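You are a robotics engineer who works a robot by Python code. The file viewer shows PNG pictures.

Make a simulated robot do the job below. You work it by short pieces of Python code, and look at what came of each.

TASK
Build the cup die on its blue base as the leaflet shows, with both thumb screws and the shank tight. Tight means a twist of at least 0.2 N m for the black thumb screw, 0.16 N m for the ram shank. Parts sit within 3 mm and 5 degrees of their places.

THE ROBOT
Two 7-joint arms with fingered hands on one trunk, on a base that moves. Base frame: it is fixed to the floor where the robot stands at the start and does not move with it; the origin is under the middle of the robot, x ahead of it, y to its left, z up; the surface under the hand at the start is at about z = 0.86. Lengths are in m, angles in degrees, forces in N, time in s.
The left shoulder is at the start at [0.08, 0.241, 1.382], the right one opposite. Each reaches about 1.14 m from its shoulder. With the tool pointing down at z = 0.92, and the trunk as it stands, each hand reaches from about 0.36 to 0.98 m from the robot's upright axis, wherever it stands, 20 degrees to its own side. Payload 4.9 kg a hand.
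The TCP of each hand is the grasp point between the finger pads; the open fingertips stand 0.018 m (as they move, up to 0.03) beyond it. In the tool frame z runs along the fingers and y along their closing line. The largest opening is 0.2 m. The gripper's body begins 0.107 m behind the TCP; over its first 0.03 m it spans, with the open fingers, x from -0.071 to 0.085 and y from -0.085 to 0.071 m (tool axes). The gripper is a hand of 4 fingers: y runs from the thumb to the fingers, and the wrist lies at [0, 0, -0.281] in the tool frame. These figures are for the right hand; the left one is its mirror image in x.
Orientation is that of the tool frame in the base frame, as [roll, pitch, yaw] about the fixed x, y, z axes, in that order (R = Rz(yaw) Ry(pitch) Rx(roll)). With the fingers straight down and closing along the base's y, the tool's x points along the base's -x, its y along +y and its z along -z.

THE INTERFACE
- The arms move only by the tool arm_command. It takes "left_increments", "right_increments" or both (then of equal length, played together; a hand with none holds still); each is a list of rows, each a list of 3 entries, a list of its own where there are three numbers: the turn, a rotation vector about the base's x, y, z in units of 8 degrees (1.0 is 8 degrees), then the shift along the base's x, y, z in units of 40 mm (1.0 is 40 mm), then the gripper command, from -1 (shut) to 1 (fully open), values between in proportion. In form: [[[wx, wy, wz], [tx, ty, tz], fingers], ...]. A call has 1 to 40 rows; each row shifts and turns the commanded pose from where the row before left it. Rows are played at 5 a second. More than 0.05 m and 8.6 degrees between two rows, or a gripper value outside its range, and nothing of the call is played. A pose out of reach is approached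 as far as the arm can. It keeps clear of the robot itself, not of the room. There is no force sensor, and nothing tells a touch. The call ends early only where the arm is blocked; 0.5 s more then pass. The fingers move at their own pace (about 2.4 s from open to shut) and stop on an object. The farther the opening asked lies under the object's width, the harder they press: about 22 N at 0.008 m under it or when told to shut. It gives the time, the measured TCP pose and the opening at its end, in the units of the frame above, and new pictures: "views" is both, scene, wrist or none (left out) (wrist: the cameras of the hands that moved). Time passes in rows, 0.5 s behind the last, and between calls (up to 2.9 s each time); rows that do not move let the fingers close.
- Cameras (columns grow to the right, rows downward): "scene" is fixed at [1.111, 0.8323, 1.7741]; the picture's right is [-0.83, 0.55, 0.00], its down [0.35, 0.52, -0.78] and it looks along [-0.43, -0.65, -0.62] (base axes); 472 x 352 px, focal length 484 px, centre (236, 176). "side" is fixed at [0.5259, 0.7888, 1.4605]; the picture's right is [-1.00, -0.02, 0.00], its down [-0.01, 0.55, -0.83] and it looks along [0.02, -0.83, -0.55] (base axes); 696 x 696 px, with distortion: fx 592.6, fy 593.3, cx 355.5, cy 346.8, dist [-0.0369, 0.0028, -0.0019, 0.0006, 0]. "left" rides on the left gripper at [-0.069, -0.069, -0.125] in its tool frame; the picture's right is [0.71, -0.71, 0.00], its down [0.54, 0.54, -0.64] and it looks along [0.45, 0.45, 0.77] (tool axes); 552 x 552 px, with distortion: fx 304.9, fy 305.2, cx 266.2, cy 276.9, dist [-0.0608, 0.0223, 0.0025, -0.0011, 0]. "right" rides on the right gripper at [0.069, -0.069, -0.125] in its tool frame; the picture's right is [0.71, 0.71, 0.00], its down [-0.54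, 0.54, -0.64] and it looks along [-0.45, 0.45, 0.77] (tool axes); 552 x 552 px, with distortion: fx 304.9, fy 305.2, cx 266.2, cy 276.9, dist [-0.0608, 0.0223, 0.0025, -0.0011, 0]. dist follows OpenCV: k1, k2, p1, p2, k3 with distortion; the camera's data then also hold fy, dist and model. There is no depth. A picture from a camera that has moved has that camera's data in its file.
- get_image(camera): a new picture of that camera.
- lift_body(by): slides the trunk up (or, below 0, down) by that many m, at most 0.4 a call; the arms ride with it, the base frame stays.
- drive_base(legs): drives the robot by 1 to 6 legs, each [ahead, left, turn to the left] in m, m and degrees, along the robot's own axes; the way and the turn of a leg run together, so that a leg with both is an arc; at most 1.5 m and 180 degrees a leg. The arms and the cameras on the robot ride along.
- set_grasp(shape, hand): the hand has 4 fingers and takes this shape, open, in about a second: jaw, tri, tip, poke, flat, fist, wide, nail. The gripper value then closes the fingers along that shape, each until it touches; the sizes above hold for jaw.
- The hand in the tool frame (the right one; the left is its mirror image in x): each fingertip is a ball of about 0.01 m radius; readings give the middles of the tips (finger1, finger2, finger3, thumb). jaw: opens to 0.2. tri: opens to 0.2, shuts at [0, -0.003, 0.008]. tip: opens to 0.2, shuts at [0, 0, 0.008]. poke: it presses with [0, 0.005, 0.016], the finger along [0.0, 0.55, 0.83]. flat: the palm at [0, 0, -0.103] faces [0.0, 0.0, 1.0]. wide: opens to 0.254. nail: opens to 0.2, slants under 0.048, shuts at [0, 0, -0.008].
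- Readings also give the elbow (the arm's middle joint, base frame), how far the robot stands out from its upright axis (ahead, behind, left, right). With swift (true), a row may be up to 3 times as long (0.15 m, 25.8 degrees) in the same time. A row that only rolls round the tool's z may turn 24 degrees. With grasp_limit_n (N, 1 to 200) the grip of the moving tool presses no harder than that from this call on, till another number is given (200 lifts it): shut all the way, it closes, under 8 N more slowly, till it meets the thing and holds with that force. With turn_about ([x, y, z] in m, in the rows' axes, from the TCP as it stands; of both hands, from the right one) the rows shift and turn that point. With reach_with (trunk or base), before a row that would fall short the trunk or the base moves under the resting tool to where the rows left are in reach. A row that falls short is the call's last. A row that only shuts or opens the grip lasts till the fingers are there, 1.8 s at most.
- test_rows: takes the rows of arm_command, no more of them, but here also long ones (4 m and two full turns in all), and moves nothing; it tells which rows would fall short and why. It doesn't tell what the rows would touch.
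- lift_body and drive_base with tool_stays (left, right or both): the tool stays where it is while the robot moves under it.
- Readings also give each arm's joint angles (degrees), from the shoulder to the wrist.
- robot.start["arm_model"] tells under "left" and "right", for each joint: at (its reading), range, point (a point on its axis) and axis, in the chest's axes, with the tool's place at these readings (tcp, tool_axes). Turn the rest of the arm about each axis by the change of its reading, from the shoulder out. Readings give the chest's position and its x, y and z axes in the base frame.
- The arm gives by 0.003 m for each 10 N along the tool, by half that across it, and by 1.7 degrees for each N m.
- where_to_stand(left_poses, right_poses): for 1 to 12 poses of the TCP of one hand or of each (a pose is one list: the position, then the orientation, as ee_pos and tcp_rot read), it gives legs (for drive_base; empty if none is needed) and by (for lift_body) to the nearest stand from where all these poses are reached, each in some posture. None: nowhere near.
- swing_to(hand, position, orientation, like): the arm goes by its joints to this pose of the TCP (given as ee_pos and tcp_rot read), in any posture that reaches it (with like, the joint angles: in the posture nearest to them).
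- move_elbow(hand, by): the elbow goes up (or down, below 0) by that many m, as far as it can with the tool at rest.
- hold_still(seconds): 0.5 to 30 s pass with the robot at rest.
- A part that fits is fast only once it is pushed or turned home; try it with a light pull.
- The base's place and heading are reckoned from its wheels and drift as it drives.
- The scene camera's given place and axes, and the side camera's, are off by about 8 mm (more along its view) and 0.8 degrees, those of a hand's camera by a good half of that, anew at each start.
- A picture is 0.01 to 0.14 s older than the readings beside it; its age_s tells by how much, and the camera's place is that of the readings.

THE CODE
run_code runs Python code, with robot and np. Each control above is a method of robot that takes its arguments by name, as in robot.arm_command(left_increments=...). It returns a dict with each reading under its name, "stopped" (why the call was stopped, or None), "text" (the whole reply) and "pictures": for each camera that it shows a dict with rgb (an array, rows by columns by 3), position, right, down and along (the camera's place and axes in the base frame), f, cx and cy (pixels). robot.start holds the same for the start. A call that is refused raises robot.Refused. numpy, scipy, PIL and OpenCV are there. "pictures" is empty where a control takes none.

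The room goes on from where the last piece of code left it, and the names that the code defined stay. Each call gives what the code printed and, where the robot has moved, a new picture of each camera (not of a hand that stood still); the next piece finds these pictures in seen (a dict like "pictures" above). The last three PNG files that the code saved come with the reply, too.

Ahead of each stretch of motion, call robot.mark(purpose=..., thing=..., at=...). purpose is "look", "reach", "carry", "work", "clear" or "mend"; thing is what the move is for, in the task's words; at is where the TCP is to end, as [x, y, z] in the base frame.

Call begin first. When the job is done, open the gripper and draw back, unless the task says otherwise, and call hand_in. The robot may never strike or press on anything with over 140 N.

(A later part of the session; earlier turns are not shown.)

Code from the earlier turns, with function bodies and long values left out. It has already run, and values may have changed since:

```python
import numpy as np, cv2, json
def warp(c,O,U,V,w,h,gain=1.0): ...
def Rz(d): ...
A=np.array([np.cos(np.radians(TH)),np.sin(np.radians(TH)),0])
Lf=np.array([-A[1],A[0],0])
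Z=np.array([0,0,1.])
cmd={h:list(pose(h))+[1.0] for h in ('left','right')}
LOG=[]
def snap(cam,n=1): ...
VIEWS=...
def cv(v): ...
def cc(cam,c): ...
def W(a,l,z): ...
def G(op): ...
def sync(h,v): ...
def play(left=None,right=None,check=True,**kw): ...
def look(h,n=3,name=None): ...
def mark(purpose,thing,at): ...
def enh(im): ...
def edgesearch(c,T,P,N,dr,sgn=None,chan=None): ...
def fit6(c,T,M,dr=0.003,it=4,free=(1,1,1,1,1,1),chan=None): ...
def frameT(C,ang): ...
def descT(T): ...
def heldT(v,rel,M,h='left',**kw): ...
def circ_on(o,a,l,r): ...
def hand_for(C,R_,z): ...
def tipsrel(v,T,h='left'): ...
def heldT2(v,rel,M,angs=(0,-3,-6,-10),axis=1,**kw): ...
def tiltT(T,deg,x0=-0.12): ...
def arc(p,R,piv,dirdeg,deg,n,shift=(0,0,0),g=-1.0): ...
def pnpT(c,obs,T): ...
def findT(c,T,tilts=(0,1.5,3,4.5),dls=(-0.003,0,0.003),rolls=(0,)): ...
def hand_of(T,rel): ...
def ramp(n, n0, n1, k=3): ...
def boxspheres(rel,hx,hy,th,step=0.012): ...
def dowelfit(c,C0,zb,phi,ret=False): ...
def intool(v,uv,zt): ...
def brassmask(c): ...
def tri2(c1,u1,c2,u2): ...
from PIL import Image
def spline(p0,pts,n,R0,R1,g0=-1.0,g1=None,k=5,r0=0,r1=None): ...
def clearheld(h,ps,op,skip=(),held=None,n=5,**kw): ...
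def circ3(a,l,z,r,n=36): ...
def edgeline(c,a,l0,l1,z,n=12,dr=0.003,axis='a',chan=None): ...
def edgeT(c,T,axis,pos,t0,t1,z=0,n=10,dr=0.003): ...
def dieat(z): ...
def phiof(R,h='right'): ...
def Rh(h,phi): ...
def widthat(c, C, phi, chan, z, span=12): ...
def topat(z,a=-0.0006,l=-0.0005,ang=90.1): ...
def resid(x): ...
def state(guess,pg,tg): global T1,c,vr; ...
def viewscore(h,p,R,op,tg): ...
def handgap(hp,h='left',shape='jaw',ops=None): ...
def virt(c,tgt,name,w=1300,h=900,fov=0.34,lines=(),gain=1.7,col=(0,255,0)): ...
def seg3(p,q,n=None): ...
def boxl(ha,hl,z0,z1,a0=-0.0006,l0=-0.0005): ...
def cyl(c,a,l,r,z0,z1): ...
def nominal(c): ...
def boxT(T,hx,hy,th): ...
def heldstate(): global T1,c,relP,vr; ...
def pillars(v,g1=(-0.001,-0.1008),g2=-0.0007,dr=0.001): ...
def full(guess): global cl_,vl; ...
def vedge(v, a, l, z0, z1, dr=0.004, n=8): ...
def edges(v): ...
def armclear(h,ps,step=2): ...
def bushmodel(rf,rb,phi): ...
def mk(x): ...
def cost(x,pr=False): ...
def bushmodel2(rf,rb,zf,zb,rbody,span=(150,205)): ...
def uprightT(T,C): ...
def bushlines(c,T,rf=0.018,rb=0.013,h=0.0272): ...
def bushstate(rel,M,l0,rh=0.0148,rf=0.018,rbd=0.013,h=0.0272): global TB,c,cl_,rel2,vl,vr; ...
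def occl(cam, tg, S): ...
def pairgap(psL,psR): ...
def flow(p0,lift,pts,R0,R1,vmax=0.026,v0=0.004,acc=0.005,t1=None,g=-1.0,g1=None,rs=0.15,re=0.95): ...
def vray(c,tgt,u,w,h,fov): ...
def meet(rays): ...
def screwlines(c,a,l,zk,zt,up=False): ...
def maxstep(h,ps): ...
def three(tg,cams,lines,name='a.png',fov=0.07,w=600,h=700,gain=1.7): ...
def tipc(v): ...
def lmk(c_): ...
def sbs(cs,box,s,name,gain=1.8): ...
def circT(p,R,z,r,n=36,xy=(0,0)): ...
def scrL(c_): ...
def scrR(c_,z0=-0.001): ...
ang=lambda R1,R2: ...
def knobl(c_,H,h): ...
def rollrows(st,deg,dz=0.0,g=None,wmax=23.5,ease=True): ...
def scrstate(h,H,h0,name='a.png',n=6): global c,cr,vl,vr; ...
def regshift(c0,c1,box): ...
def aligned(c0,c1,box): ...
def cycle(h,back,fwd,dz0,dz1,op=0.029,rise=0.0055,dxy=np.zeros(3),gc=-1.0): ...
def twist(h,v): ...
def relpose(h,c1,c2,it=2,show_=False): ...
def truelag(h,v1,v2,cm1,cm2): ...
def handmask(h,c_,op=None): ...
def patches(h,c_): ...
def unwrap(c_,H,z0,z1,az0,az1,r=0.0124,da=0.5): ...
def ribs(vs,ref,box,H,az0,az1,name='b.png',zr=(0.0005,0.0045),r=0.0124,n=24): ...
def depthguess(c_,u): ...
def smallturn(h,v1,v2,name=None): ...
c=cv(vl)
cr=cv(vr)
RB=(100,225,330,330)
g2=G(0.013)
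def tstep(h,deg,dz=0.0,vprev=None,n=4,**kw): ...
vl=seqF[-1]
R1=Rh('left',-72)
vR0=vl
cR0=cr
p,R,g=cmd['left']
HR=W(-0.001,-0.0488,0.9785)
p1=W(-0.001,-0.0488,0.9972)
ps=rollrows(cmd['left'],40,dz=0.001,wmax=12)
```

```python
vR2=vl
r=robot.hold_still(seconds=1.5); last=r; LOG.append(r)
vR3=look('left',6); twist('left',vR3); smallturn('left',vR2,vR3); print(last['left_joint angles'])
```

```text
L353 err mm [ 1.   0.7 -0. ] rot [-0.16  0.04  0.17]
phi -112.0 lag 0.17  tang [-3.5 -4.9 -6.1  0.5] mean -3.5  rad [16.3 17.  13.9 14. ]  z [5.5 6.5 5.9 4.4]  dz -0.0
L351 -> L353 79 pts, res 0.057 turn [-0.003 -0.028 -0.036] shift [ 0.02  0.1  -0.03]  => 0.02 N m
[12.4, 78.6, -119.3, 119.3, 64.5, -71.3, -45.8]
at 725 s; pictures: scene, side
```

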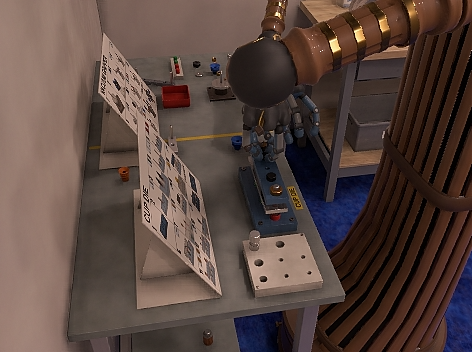

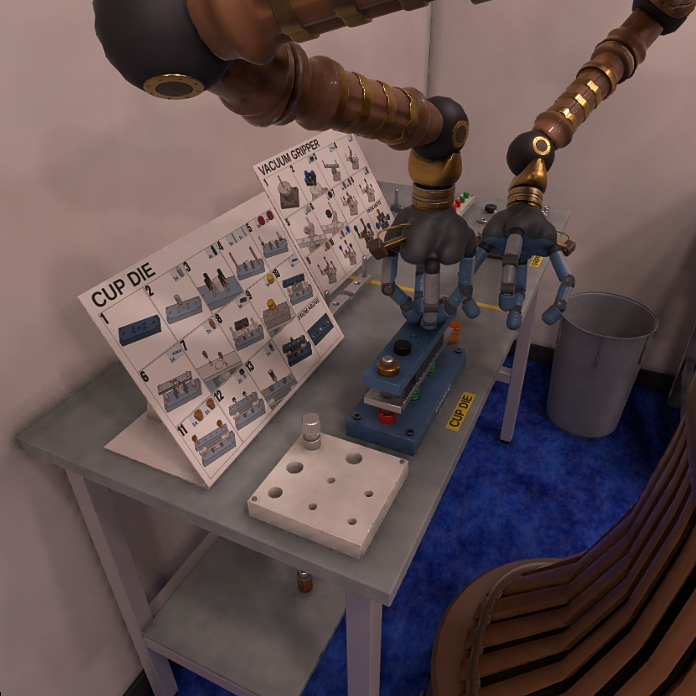

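```python
p,R,g=cmd['left']
mark('clear','right black thumb screw',p)
r=play(left=[(p,R,G(0.031))]*5,grasp_limit_n=200)
scrstate('left',HR,0.0); twist('left',vl); smallturn('left',vR3,vl); vR4=vl
```

```text
t 726.6 stopped None
left pos [ 0.4263 -0.0172  0.9941] err mm [ 0.5 -0.6  0.9] rot err [-0.3  0.   0.2] open 0.0309 q [12.3, 78.7, -119.2, 119.3, 64.6, -71.3, -45.7]
L354 err mm [ 0.4 -1.   1.3] rot [-0.24  0.05  0.18]
R355 err mm [-0.3  0.8 -0.7] rot [ 0.08 -0.03  0.08]
tcp [-0.0006 -0.0498  0.9945] phi -112.0 q7 -45.7 [[-0.0216, 0.0021, 0.0064], [0.0026, 0.0232, 0.0068], [0.0227, -0.0046, 0.0078], [0.0005, -0.0222, 0.0063]] 0.0309
phi -112.0 lag 0.18  tang [-2.1 -2.6 -4.6  0.5] mean -2.2  rad [21.6 23.2 22.7 22.2]  z [6.4 6.8 7.8 6.3]  dz 1.3
L353 -> L354 74 pts, res 0.363 turn [0.031 0.014 0.008] shift [-0.6  -1.15  0.87]  => -0.00 N m
at 727 s; pictures: scene, left, side, a.png
```

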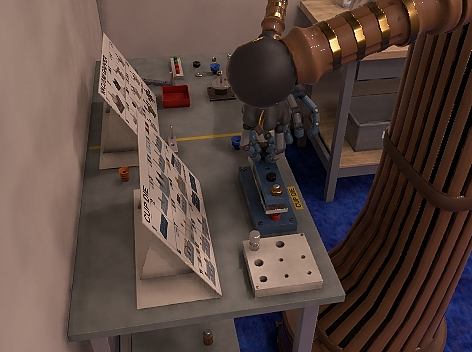

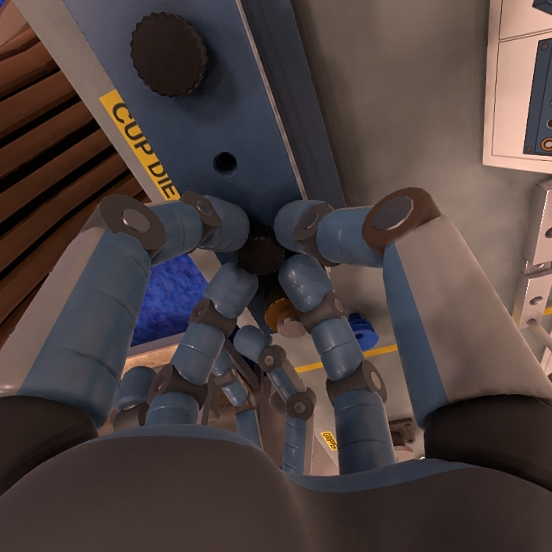

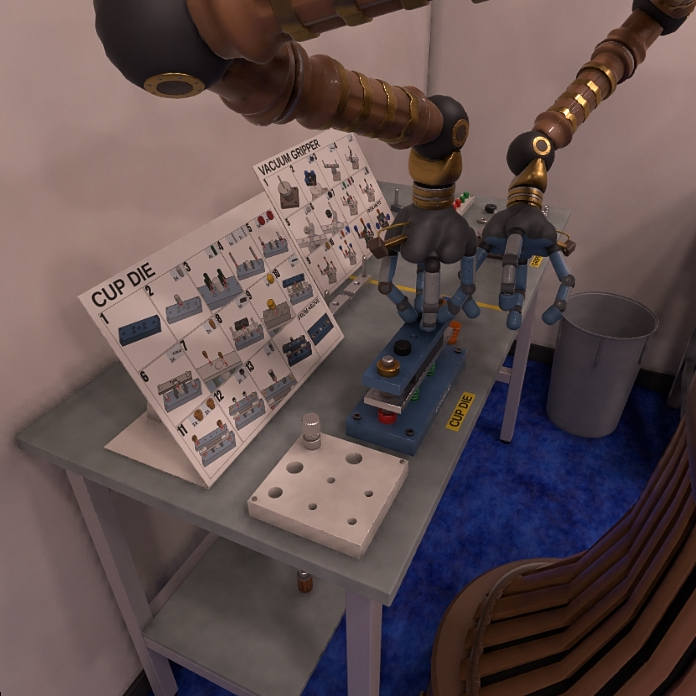

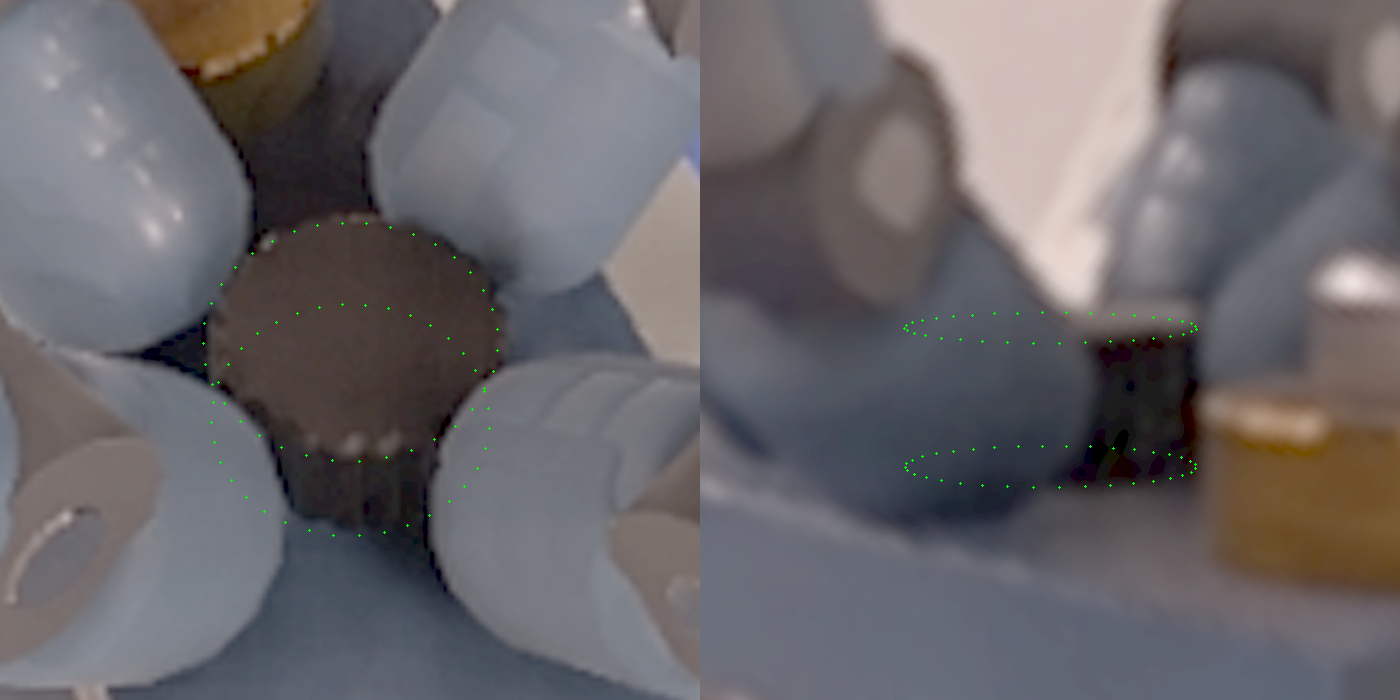

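```python
print([ (i,r['stopped']) for i,r in enumerate(LOG) if r['stopped']])
p,R,g=cmd['left']; p1=W(-0.001,-0.0488,1.0125); R1=Rh('left',-72)
mark('work','right black thumb screw',p1)
ps=[(p+Z*0.005,R,G(0.031)),(p+Z*0.011,R,G(0.031))]+[(p+Z*0.011+(p1-p-Z*0.011)*min(1,x*1.5),R@Rz(-40*x),G(0.031)) for x in (0.2,0.4,0.6,0.8,1.0)]
print(maxstep('left',ps))
r=play(left=ps+[ps[-1]],grasp_limit_n=200)
scrstate('left',HR,0.0); twist('left',vl); vR5=vl; cR5=cr
def topview(c_,H,size=0.036,n=540,gain=2.5):
    s=size/n; O=H+Z*0.012+A*size/2+Lf*size/2
    return np.ascontiguousarray(warp(c_,O,-Lf*s,-A*s,n,n,gain))
Image.fromarray(np.vstack([np.hstack([topview(cv(v),HR) for v in (vR0,vR5)]),np.hstack([virt(c_,HR+Z*0.006,None,w=540,h=400,fov=0.036,gain=4)[0] for c_ in (cR0,cR5)])])).save('b.png')
```

```text
[]
(np.float64(6.0), np.float64(8.0))
t 728.7 stopped None
left pos [ 0.4256 -0.0173  1.0134] err mm [-0.2 -0.7  0.9] rot err [-0.2 -0.  -0. ] open 0.0309 q [15.7, 73.9, -113.7, 121.0, 63.6, -79.3, -8.9]
L356 err mm [ 0.2 -1.1  0.8] rot [-0.17 -0.07 -0.1 ]
R357 err mm [-0.3  0.7 -0.7] rot [ 0.09 -0.03  0.07]
tcp [-0.0008 -0.0499  1.0133] phi -72.3 q7 -8.9 [[-0.025, 0.0012, 0.0083], [-0.0004, 0.0246, 0.0085], [0.0251, -0.0001, 0.009], [-0.0001, -0.0255, 0.0084]] 0.0309
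phi -72.3 lag -0.10  tang [-1.2  0.4 -0.1 -0.1] mean -0.2  rad [25.  24.6 25.1 25.5]  z [8.3 8.5 9.  8.4]  dz 0.8
at 729 s; pictures: scene, left, side, a.png, b.png
```

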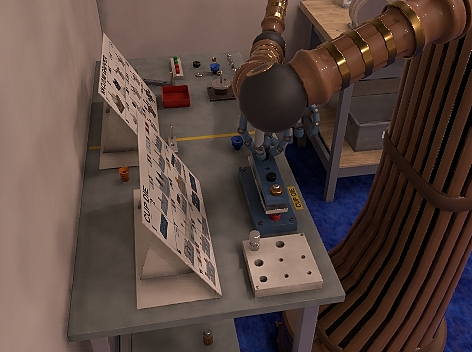

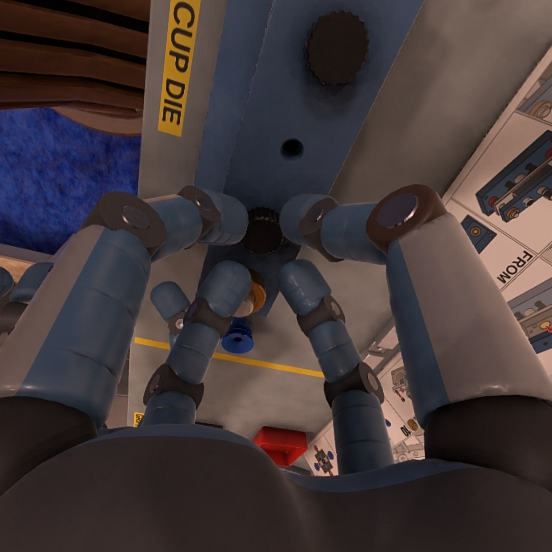

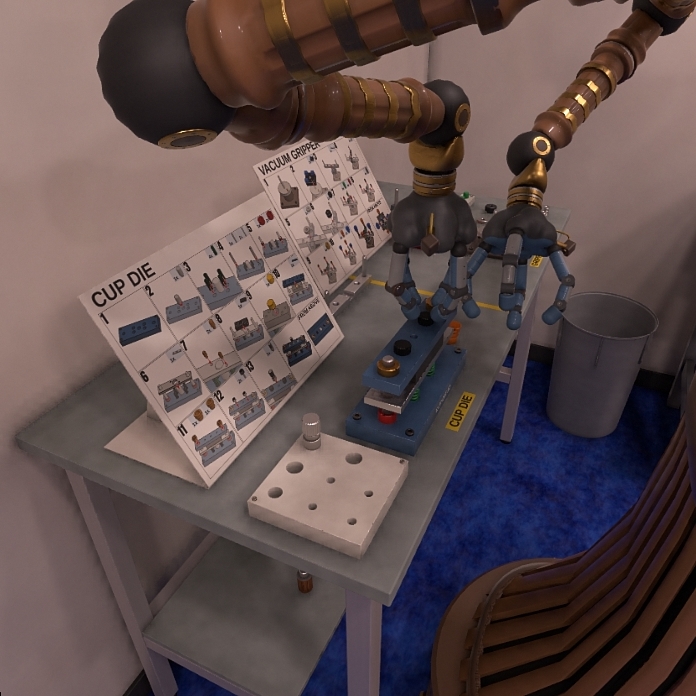

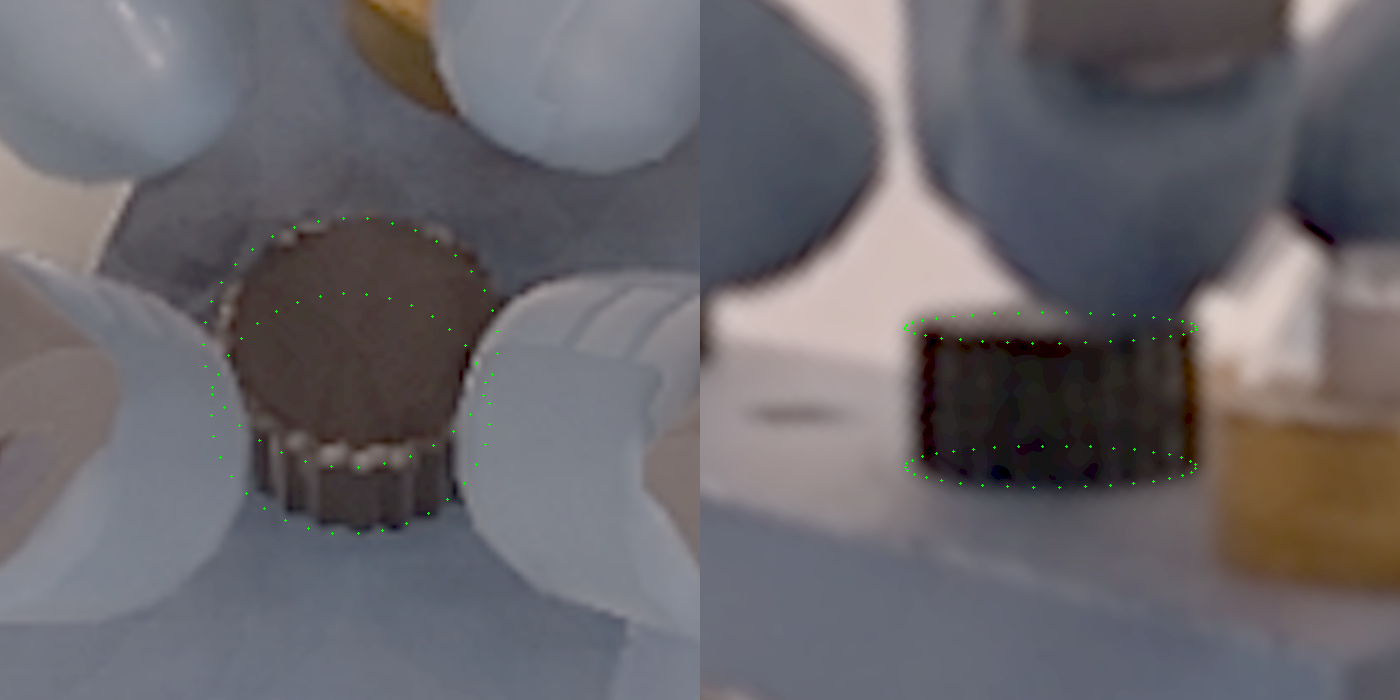

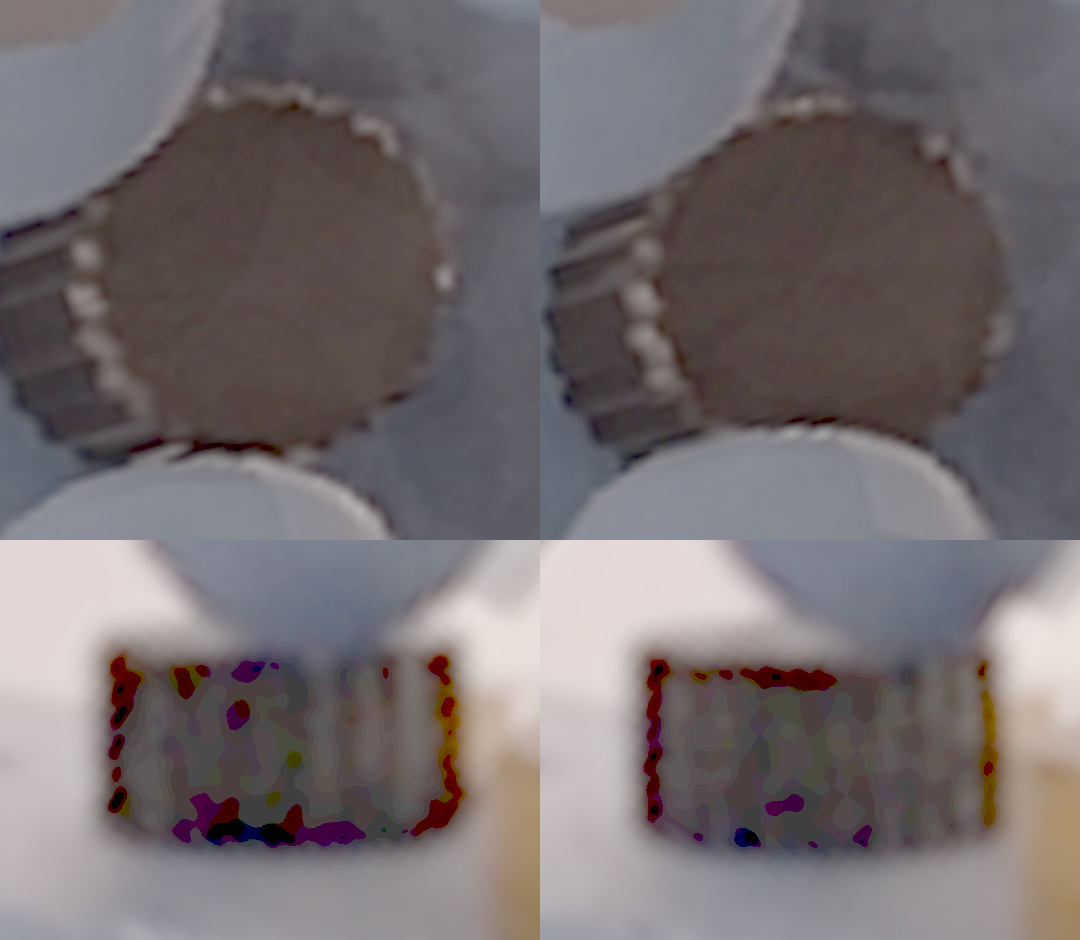

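```python
sync('left',vl); p,R,g=cmd['left']; HR=W(-0.0017,-0.0496,0.9785); g3=G(0.012)
P=lambda z:W(-0.0017,-0.0496,z)
mark('work','right black thumb screw',P(0.999))
ps=[(P(1.013),R,G(0.02)),(P(1.012),R,g3),(P(1.011),R,g3),(P(1.007),R,g3),(P(1.003),R,g3),(P(0.999),R,g3),(P(0.995),R,g3),(P(0.992),R,g3)]
r=play(left=ps+[ps[-1]],grasp_limit_n=200)
scrstate('left',HR,0.0); twist('left',vl); print(last['left_opening'])
```

```text
t 731.8 stopped None
left pos [ 0.4246 -0.0179  1.0074] err mm [-0.2 -0.8 15.4] rot err [-0.2  0.  -0.2] open 0.0127 q [15.8, 73.2, -114.1, 120.3, 63.0, -78.8, -9.6]
L358 err mm [ 0.1 -0.5 15.7] rot [-0.23  0.09 -0.18]
R359 err mm [-2.1  1.  -1.5] rot [ 0.06 -0.06  0.06]
tcp [-0.0016 -0.0501  1.0077] phi -72.5 q7 -9.6 [[-0.0124, -0.0006, 0.0061], [0.0, 0.0129, 0.0066], [0.0134, -0.0006, 0.0061], [-0.0002, -0.0162, 0.0076]] 0.0127
phi -72.5 lag -0.18  tang [ 0.6 -0.  -0.6 -0.2] mean -0.1  rad [12.4 12.9 13.4 16.2]  z [6.1 6.6 6.1 7.6]  dz 15.7
0.0127
at 732 s; pictures: scene, left, side, a.png
```

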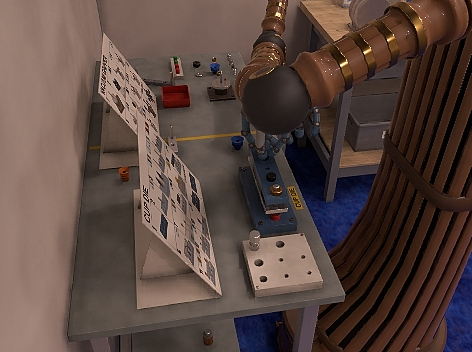

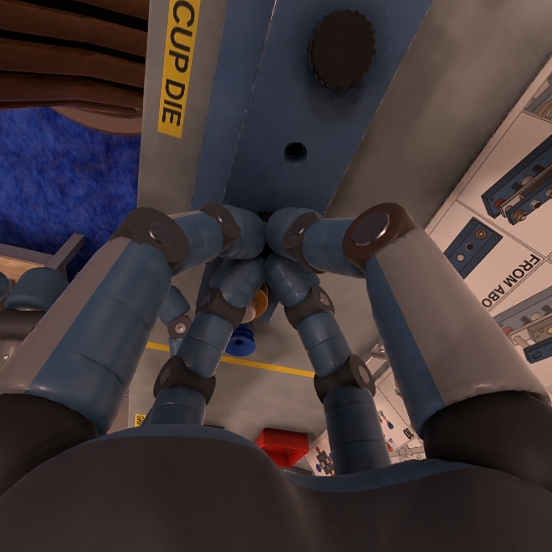

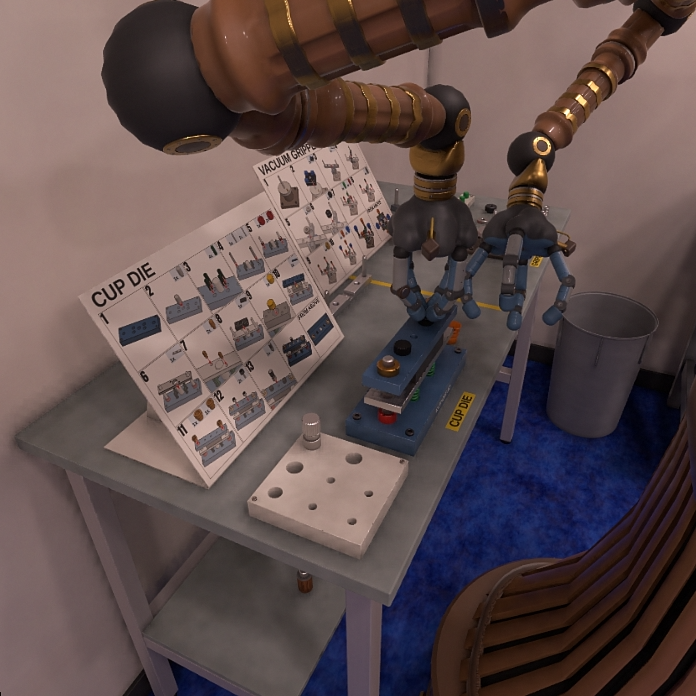

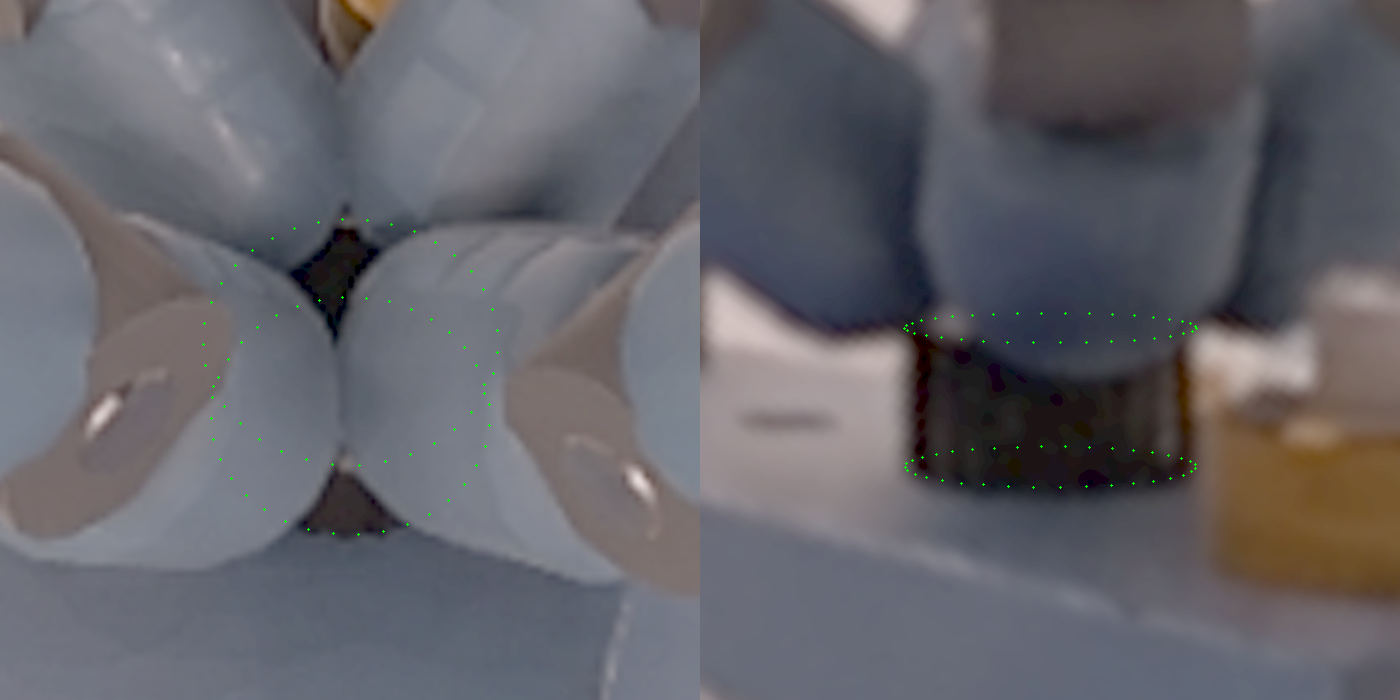

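```python
vR6=vl; p,R,g=cmd['left']; g4=G(0.008)
ps=[(p,R,g4)]+rollrows((p,R,g4),40,wmax=12)
r=play(left=ps+[ps[-1]]*2,grasp_limit_n=200)
scrstate('left',HR,0.0); twist('left',vl); print(last['left_opening'])
```

```text
t 733.7 stopped None
left pos [ 0.4257 -0.0174  1.005 ] err mm [ 0.9 -0.3 13. ] rot err [-0.  -0.2  0.5] open 0.0136 q [12.2, 79.5, -118.5, 119.9, 65.3, -71.8, -45.1]
L360 err mm [ 1.3 -0.5 12.9] rot [-0.07 -0.21  0.54]
R361 err mm [-1.7  0.8 -1.1] rot [ 0.06 -0.09  0.08]
tcp [-0.0004 -0.0501  1.0049] phi -111.8 q7 -45.1 [[-0.0097, 0.0004, 0.004], [0.0011, 0.01, 0.0037], [0.0096, -0.0022, 0.0036], [0.0, -0.012, 0.0064]] 0.0136
phi -111.8 lag 0.54  tang [-0.4 -1.1 -2.2  0. ] mean -0.9  rad [ 9.7 10.   9.6 12. ]  z [4.  3.7 3.6 6.4]  dz 12.9
0.0136
at 734 s; pictures: scene, left, side, a.png
```

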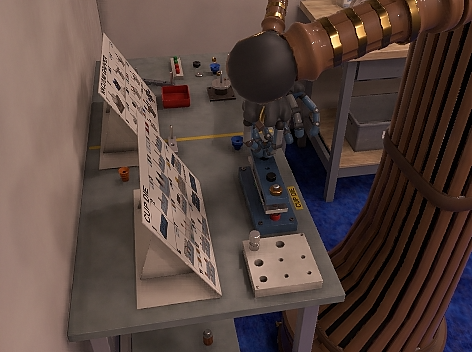

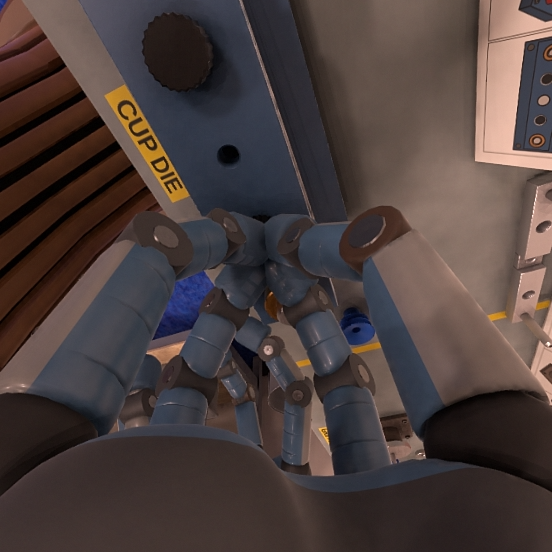

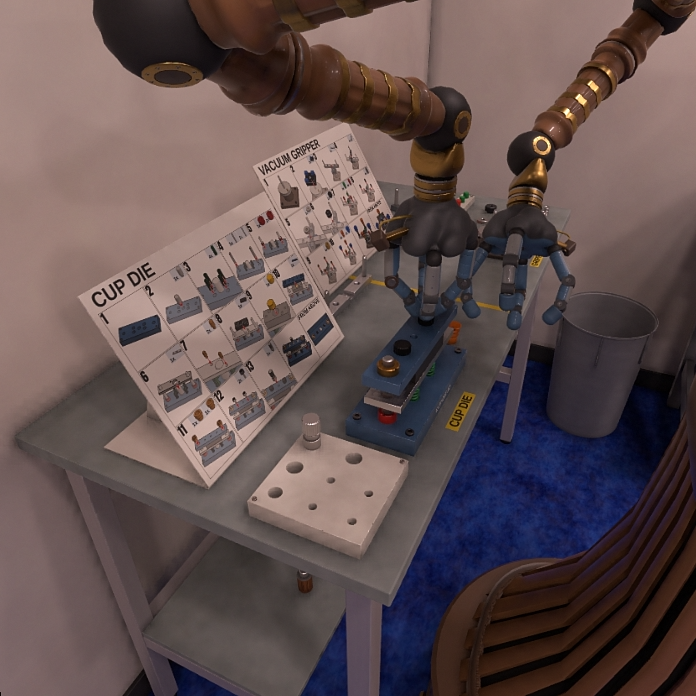

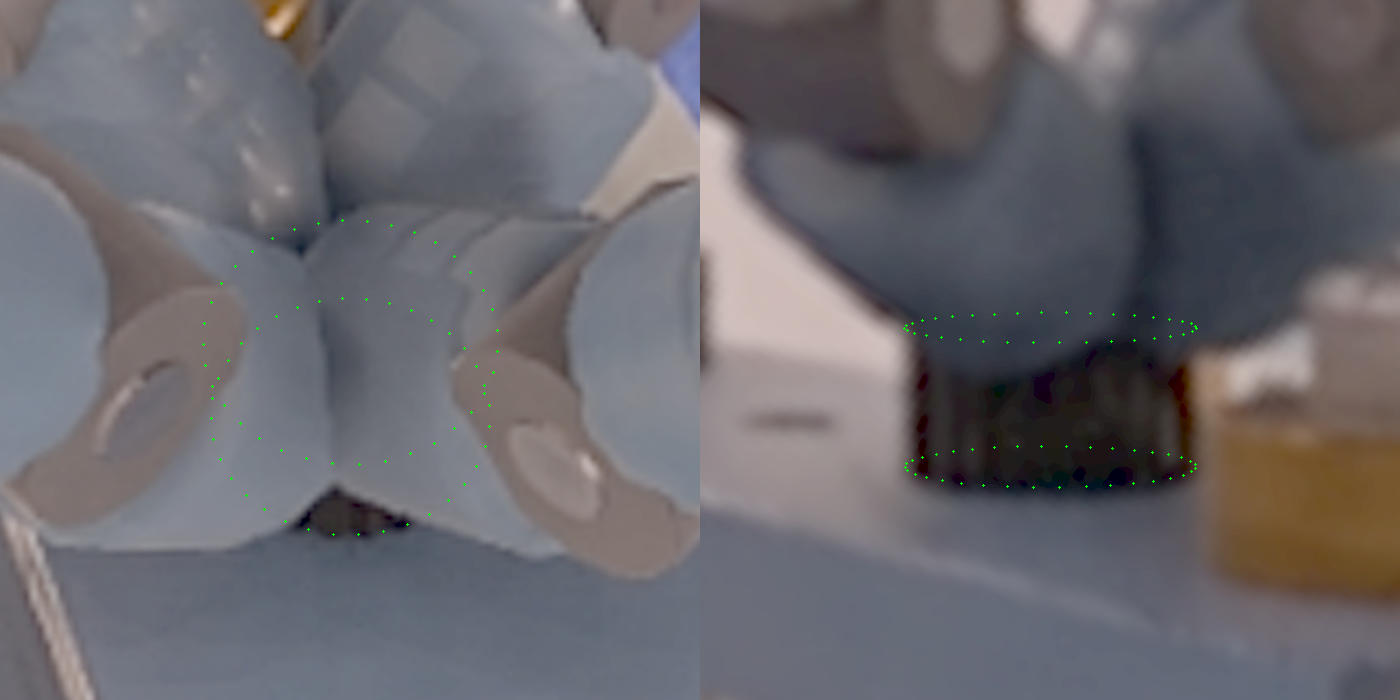

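```python
p,R,g=cmd['left']; vR7=vl
HL=W(0.0008,0.0444,0.9785); p1=W(0.0008,0.0444,1.013)
mark('reach','left black thumb screw',p1)
ps=[(p+Z*0.005,R,g),(p+Z*0.011,R,g),(p+Z*0.017,R,g)]
q=ps[-1][0]; R1=Rh('left',-95)
ps+=flow(q,0.006,[W(-0.001,-0.03,1.023),W(0.0,0.025,1.022),p1],R,R1,vmax=0.02,v0=0.006,acc=0.005,g=g,g1=g,rs=0.1,re=0.9)
print(len(ps),maxstep('left',ps),clearheld('left',ps[3:],0.012))
r=play(left=ps+[ps[-1]],grasp_limit_n=200)
scrstate('left',HL,0.0); twist('left',vl); print(last['left_opening'])
```

```text
11 (np.float64(19.7), np.float64(4.8)) [(-5.3, 'kR'), (4.4, 'kL'), (6.1, 'topp'), (8.5, 'B1s'), (10.6, 'pR')]
t 736.6 stopped None
left pos [0.467  0.0674 1.0117] err mm [ 1.  -0.1 -1.3] rot err [-0.   0.1 -0.2] open 0.0082 q [26.1, 81.4, -121.8, 128.7, 62.2, -71.6, -33.5]
L362 err mm [ 0.4  0.6 -0.7] rot [ 0.01  0.07 -0.18]
R363 err mm [-1.2  0.4 -0.7] rot [ 0.04 -0.04  0.06]
tcp [0.0012 0.045  1.0123] phi -95.2 q7 -33.5 [[-0.0127, 0.0002, 0.0083], [-0.0006, 0.0145, 0.0073], [0.0124, 0.0001, 0.0077], [0.0, -0.0139, 0.0087]] 0.0082
phi -95.2 lag -0.18  tang [-0.2  0.6  0.1  0. ] mean 0.1  rad [12.7 14.5 12.4 13.9]  z [8.3 7.3 7.7 8.7]  dz -0.7
0.0082
at 737 s; pictures: scene, left, side, a.png
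```

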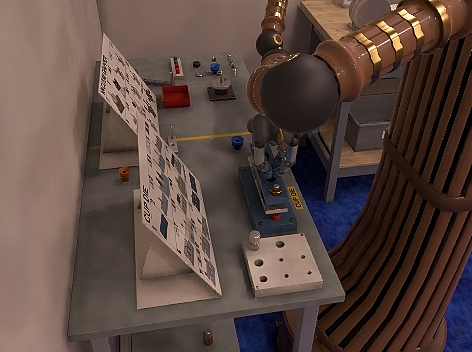

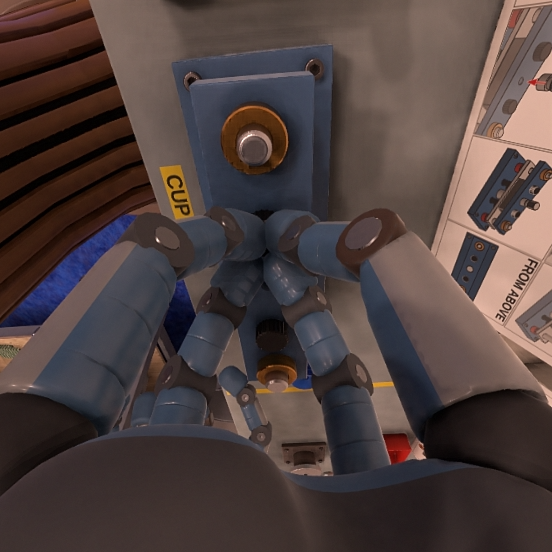

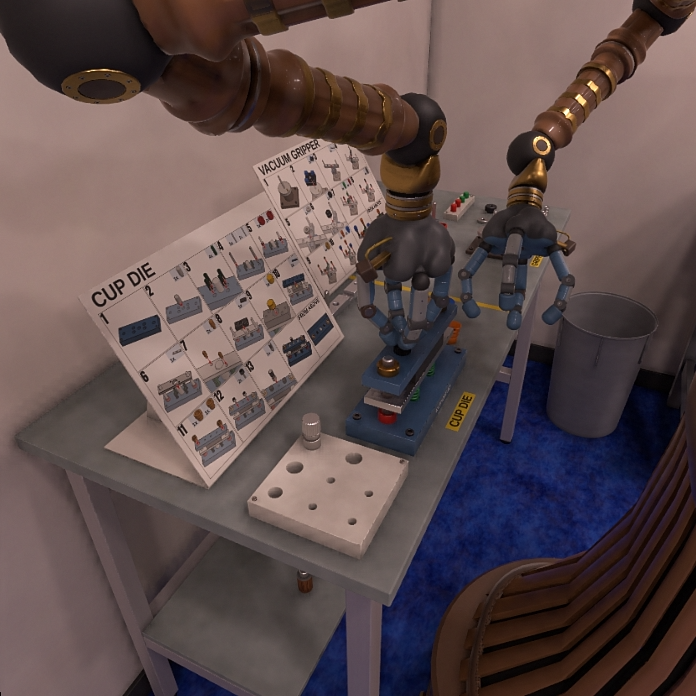

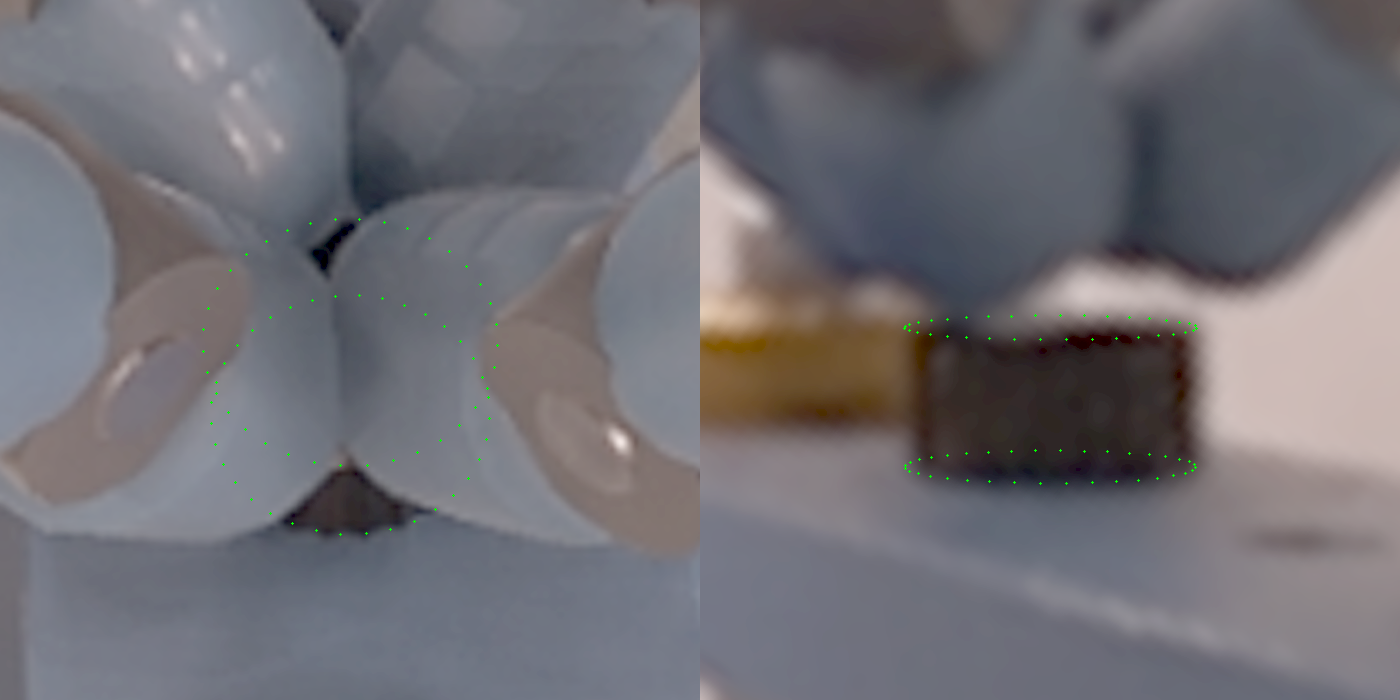

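```python
sync('left',vl); p,R,g=cmd['left']; P=lambda z:W(0.0008,0.0444,z)
mark('work','left black thumb screw',P(1.005))
ps=[(P(z),R,g) for z in (1.009,1.005,1.001,0.997,0.993,0.992)]
ps+=rollrows(ps[-1],40,wmax=12)
r=play(left=ps+[ps[-1]]*2,grasp_limit_n=200)
scrstate('left',HL,0.0); twist('left',vl); print(last['left_opening'])
```

```text
t 739.5 stopped None
left pos [0.4662 0.0672 1.0074] err mm [ 0.2 -0.3 15.4] rot err [-0.1 -0.6  0.7] open 0.0071 q [20.7, 87.8, -127.1, 128.0, 62.7, -63.5, -67.6]
L364 err mm [-0.1  0.4 15.6] rot [-0.15 -0.58  0.63]
R365 err mm [-1.  -0.1 -1.1] rot [ 0.07 -0.11  0.03]
tcp [0.0007 0.0448 1.0076] phi -134.6 q7 -67.6 [[-0.0103, 0.003, 0.007], [0.0003, 0.0162, 0.0088], [0.0138, -0.0011, 0.0083], [-0.0004, -0.0125, 0.008]] 0.0071
phi -134.6 lag 0.63  tang [-3.  -0.3 -1.1 -0.4] mean -1.2  rad [10.3 16.2 13.8 12.5]  z [7.  8.8 8.3 8. ]  dz 15.6
0.0071
at 739 s; pictures: scene, left, side, a.png
```

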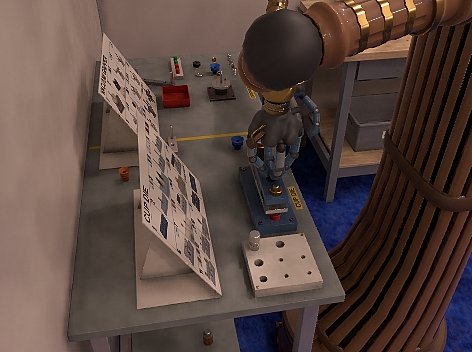

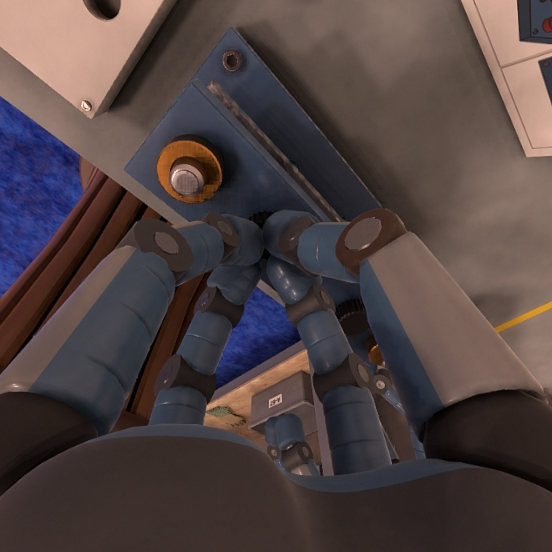

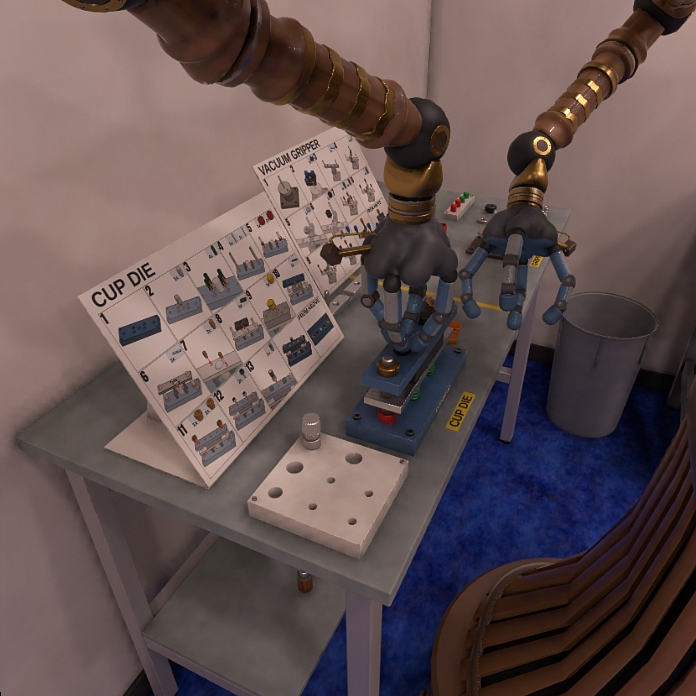

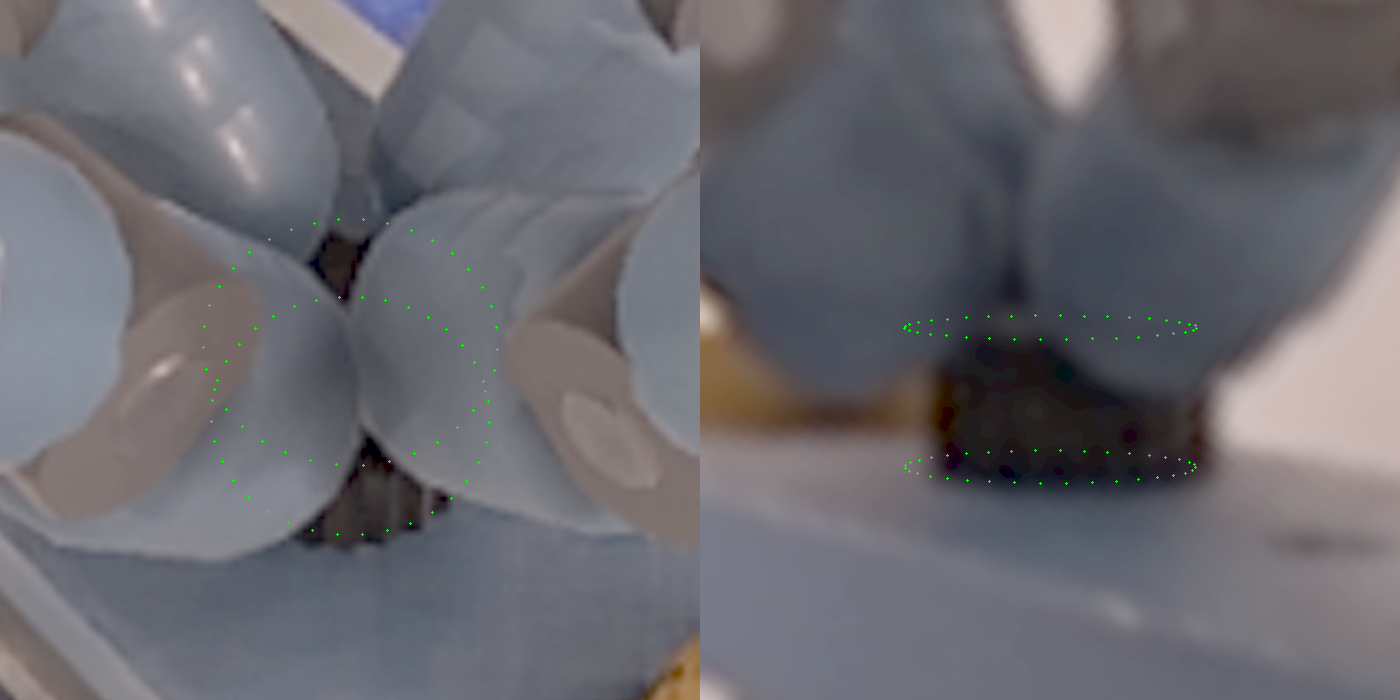

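```python
print(RB)
c0=VIEWS['R363'][1]; c1=VIEWS['R365'][1]
Image.fromarray(np.hstack([np.clip(c['rgb']*1.0,0,255).astype(np.uint8) if False else np.clip(c_['rgb'].astype(float)*1.6,0,255).astype(np.uint8) for c_ in (c0,c1)])).resize((1656,828)).save('b.png')
```

```text
(100, 225, 330, 330)
at 739 s; pictures: b.png
```

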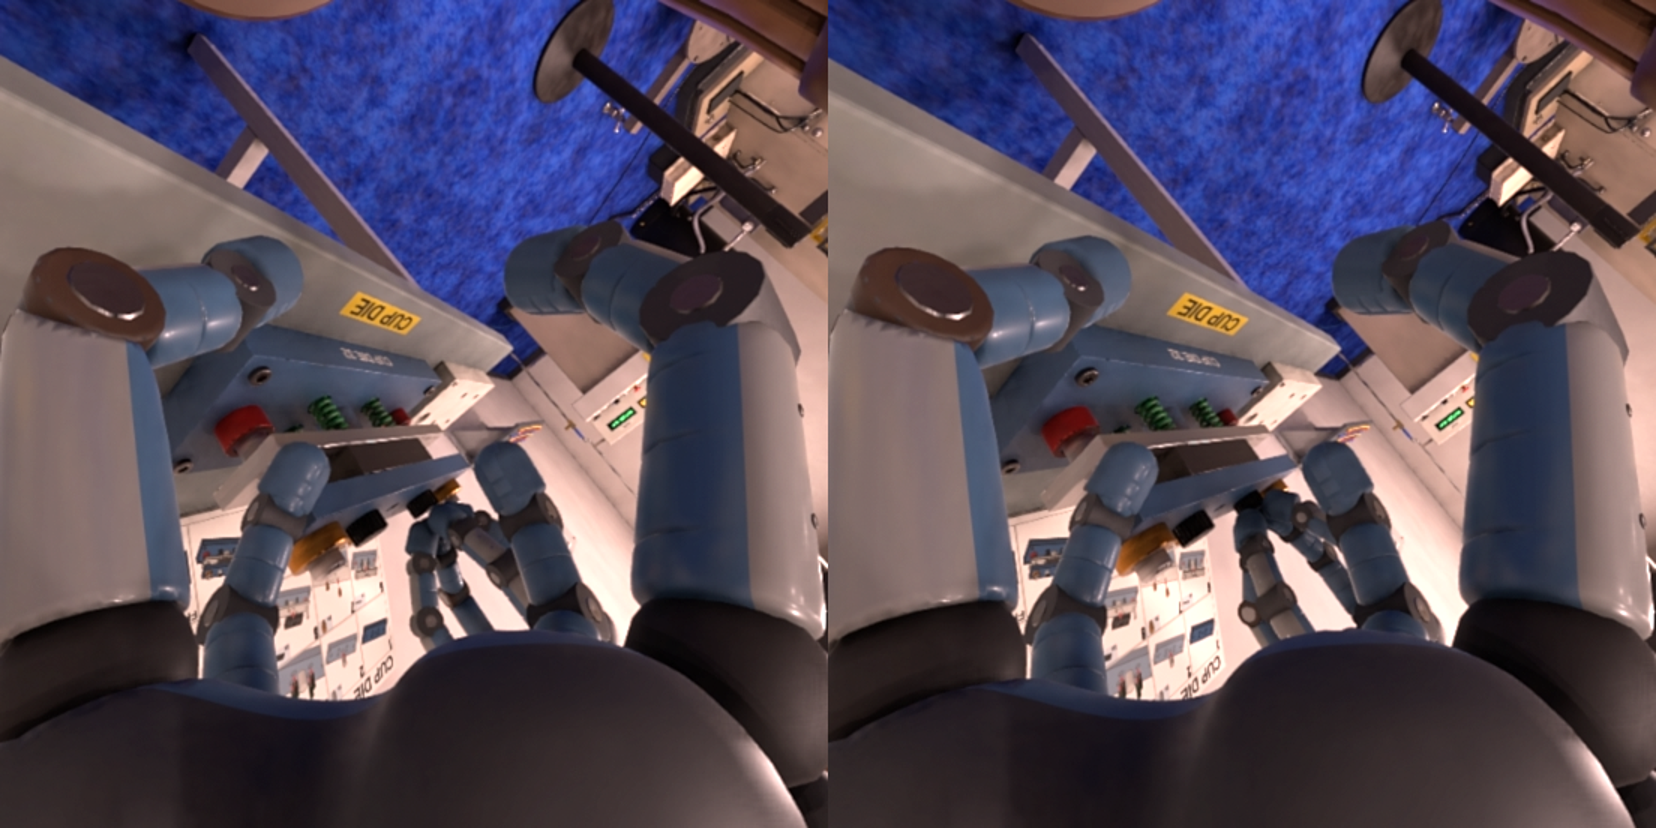

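```python
def tshift(c0,c1,u,hw=9):
    g0=cv2.cvtColor(c0['rgb'],cv2.COLOR_RGB2GRAY).astype(np.float32); g1=cv2.cvtColor(c1['rgb'],cv2.COLOR_RGB2GRAY).astype(np.float32)
    m=np.zeros(g0.shape,np.uint8); x,y=int(u[0]),int(u[1]); m[y-hw:y+hw+1,x-hw:x+hw+1]=255
    Wm=np.eye(2,3,dtype=np.float32)
    try: q,Wm=cv2.findTransformECC(g0,g1,Wm,cv2.MOTION_TRANSLATION,(3,100,1e-6),m,1)
    except Exception as e: return None
    return np.round(Wm[:,2],2),round(q,3)
feats={'label':(253,208),'base screw':(174,251),'base screw L':(286,260),'collar R':(160,285),'spring':(218,274),'stripper end':(288,287),'die':(283,298),'plate L end':(308,308),'knob R':(245,351),'bush R':(207,368),'bush L':(299,326),'leaflet':(192,402)}
def cmpR(v0,v1):
    c0=VIEWS[v0][1]; c1=VIEWS[v1][1]
    print(v0,v1,{k:tshift(c0,c1,u) for k,u in feats.items()})
cmpR('R363','R365'); cmpR('R302','R363')
```

```text
R363 R365 {'label': (array([-0.47,  0.47], dtype=float32), 0.98), 'base screw': (array([-0.5 ,  0.65], dtype=float32), 0.968), 'base screw L': (array([-0.31,  0.21], dtype=float32), 0.994), 'collar R': (array([-1.22,  1.35], dtype=float32), 0.937), 'spring': (array([-0.62,  0.6 ], dtype=float32), 0.962), 'stripper end': (array([-0.25,  0.44], dtype=float32), 0.988), 'die': (array([-0.49,  0.55], dtype=float32), 0.988), 'plate L end': (array([0.03, 0.19], dtype=float32), 0.995), 'knob R': (array([-0.95,  0.5 ], dtype=float32), 0.992), 'bush R': (array([ 0.64, -0.68], dtype=float32), 0.979), 'bush L': (array([ 3.18, -2.99], dtype=float32), 0.664), 'leaflet': (array([-0.49,  0.26], dtype=float32), 0.971)}
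R302 R363 {'label': (array([ 0.1 , -0.27], dtype=float32), 0.989), 'base screw': (array([-0.01, -0.19], dtype=float32), 0.959), 'base screw L': (array([-0.04, -0.14], dtype=float32), 0.994), 'collar R': (array([ 0.18, -0.81], dtype=float32), 0.931), 'spring': (array([-0.16, -0.15], dtype=float32), 0.978), 'stripper end': (array([-0.27,  0.29], dtype=float32), 0.988), 'die': (array([-0.78, -0.02], dtype=float32), 0.997), 'plate L end': (array([-0.02,  0.24], dtype=float32), 0.988), 'knob R': (array([-0.04, -0.15], dtype=float32), 0.993), 'bush R': (array([ 4.57, -3.76], dtype=float32), 0.907), 'bush L': (array([-5.7 ,  2.33], dtype=float32), 0.376), 'leaflet': (array([ 0.08, -0.16], dtype=float32), 0.982)}
at 739 s; pictures: none, as the robot has not moved
```

```python
cs=cc('side',snap('side',8))
S0=W(0.0735,0.1934,0.9354)
def shl(c_,a=0.0735,l=0.1934,zt=0.9354): return [circ3(a,l,zt,0.012),circ3(a,l,zt-0.022,0.012),circ3(a,l,0.8905,0.010)]
ims=[virt(c_,S0-Z*0.022,None,w=450,h=640,fov=0.05,lines=shl(c_),gain=1.5)[0] for c_ in (cs,cv('L305'),cv('L315'),cv('L340'))]
Image.fromarray(np.hstack(ims)).save('a.png')
ims=[virt(c_,S0-Z*0.022,None,w=450,h=640,fov=0.05,gain=1.5)[0] for c_ in (cs,cv('L305'),cv('L315'),cv('L340'))]
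Image.fromarray(np.hstack(ims)).save('b.png')
im=cv('L315')['rgb']; Image.fromarray(im[250:450,200:552][::-1,::-1]).resize((1408,800),Image.BICUBIC).save('c.png')
```

```text
at 739 s; pictures: a.png, b.png, c.png
```

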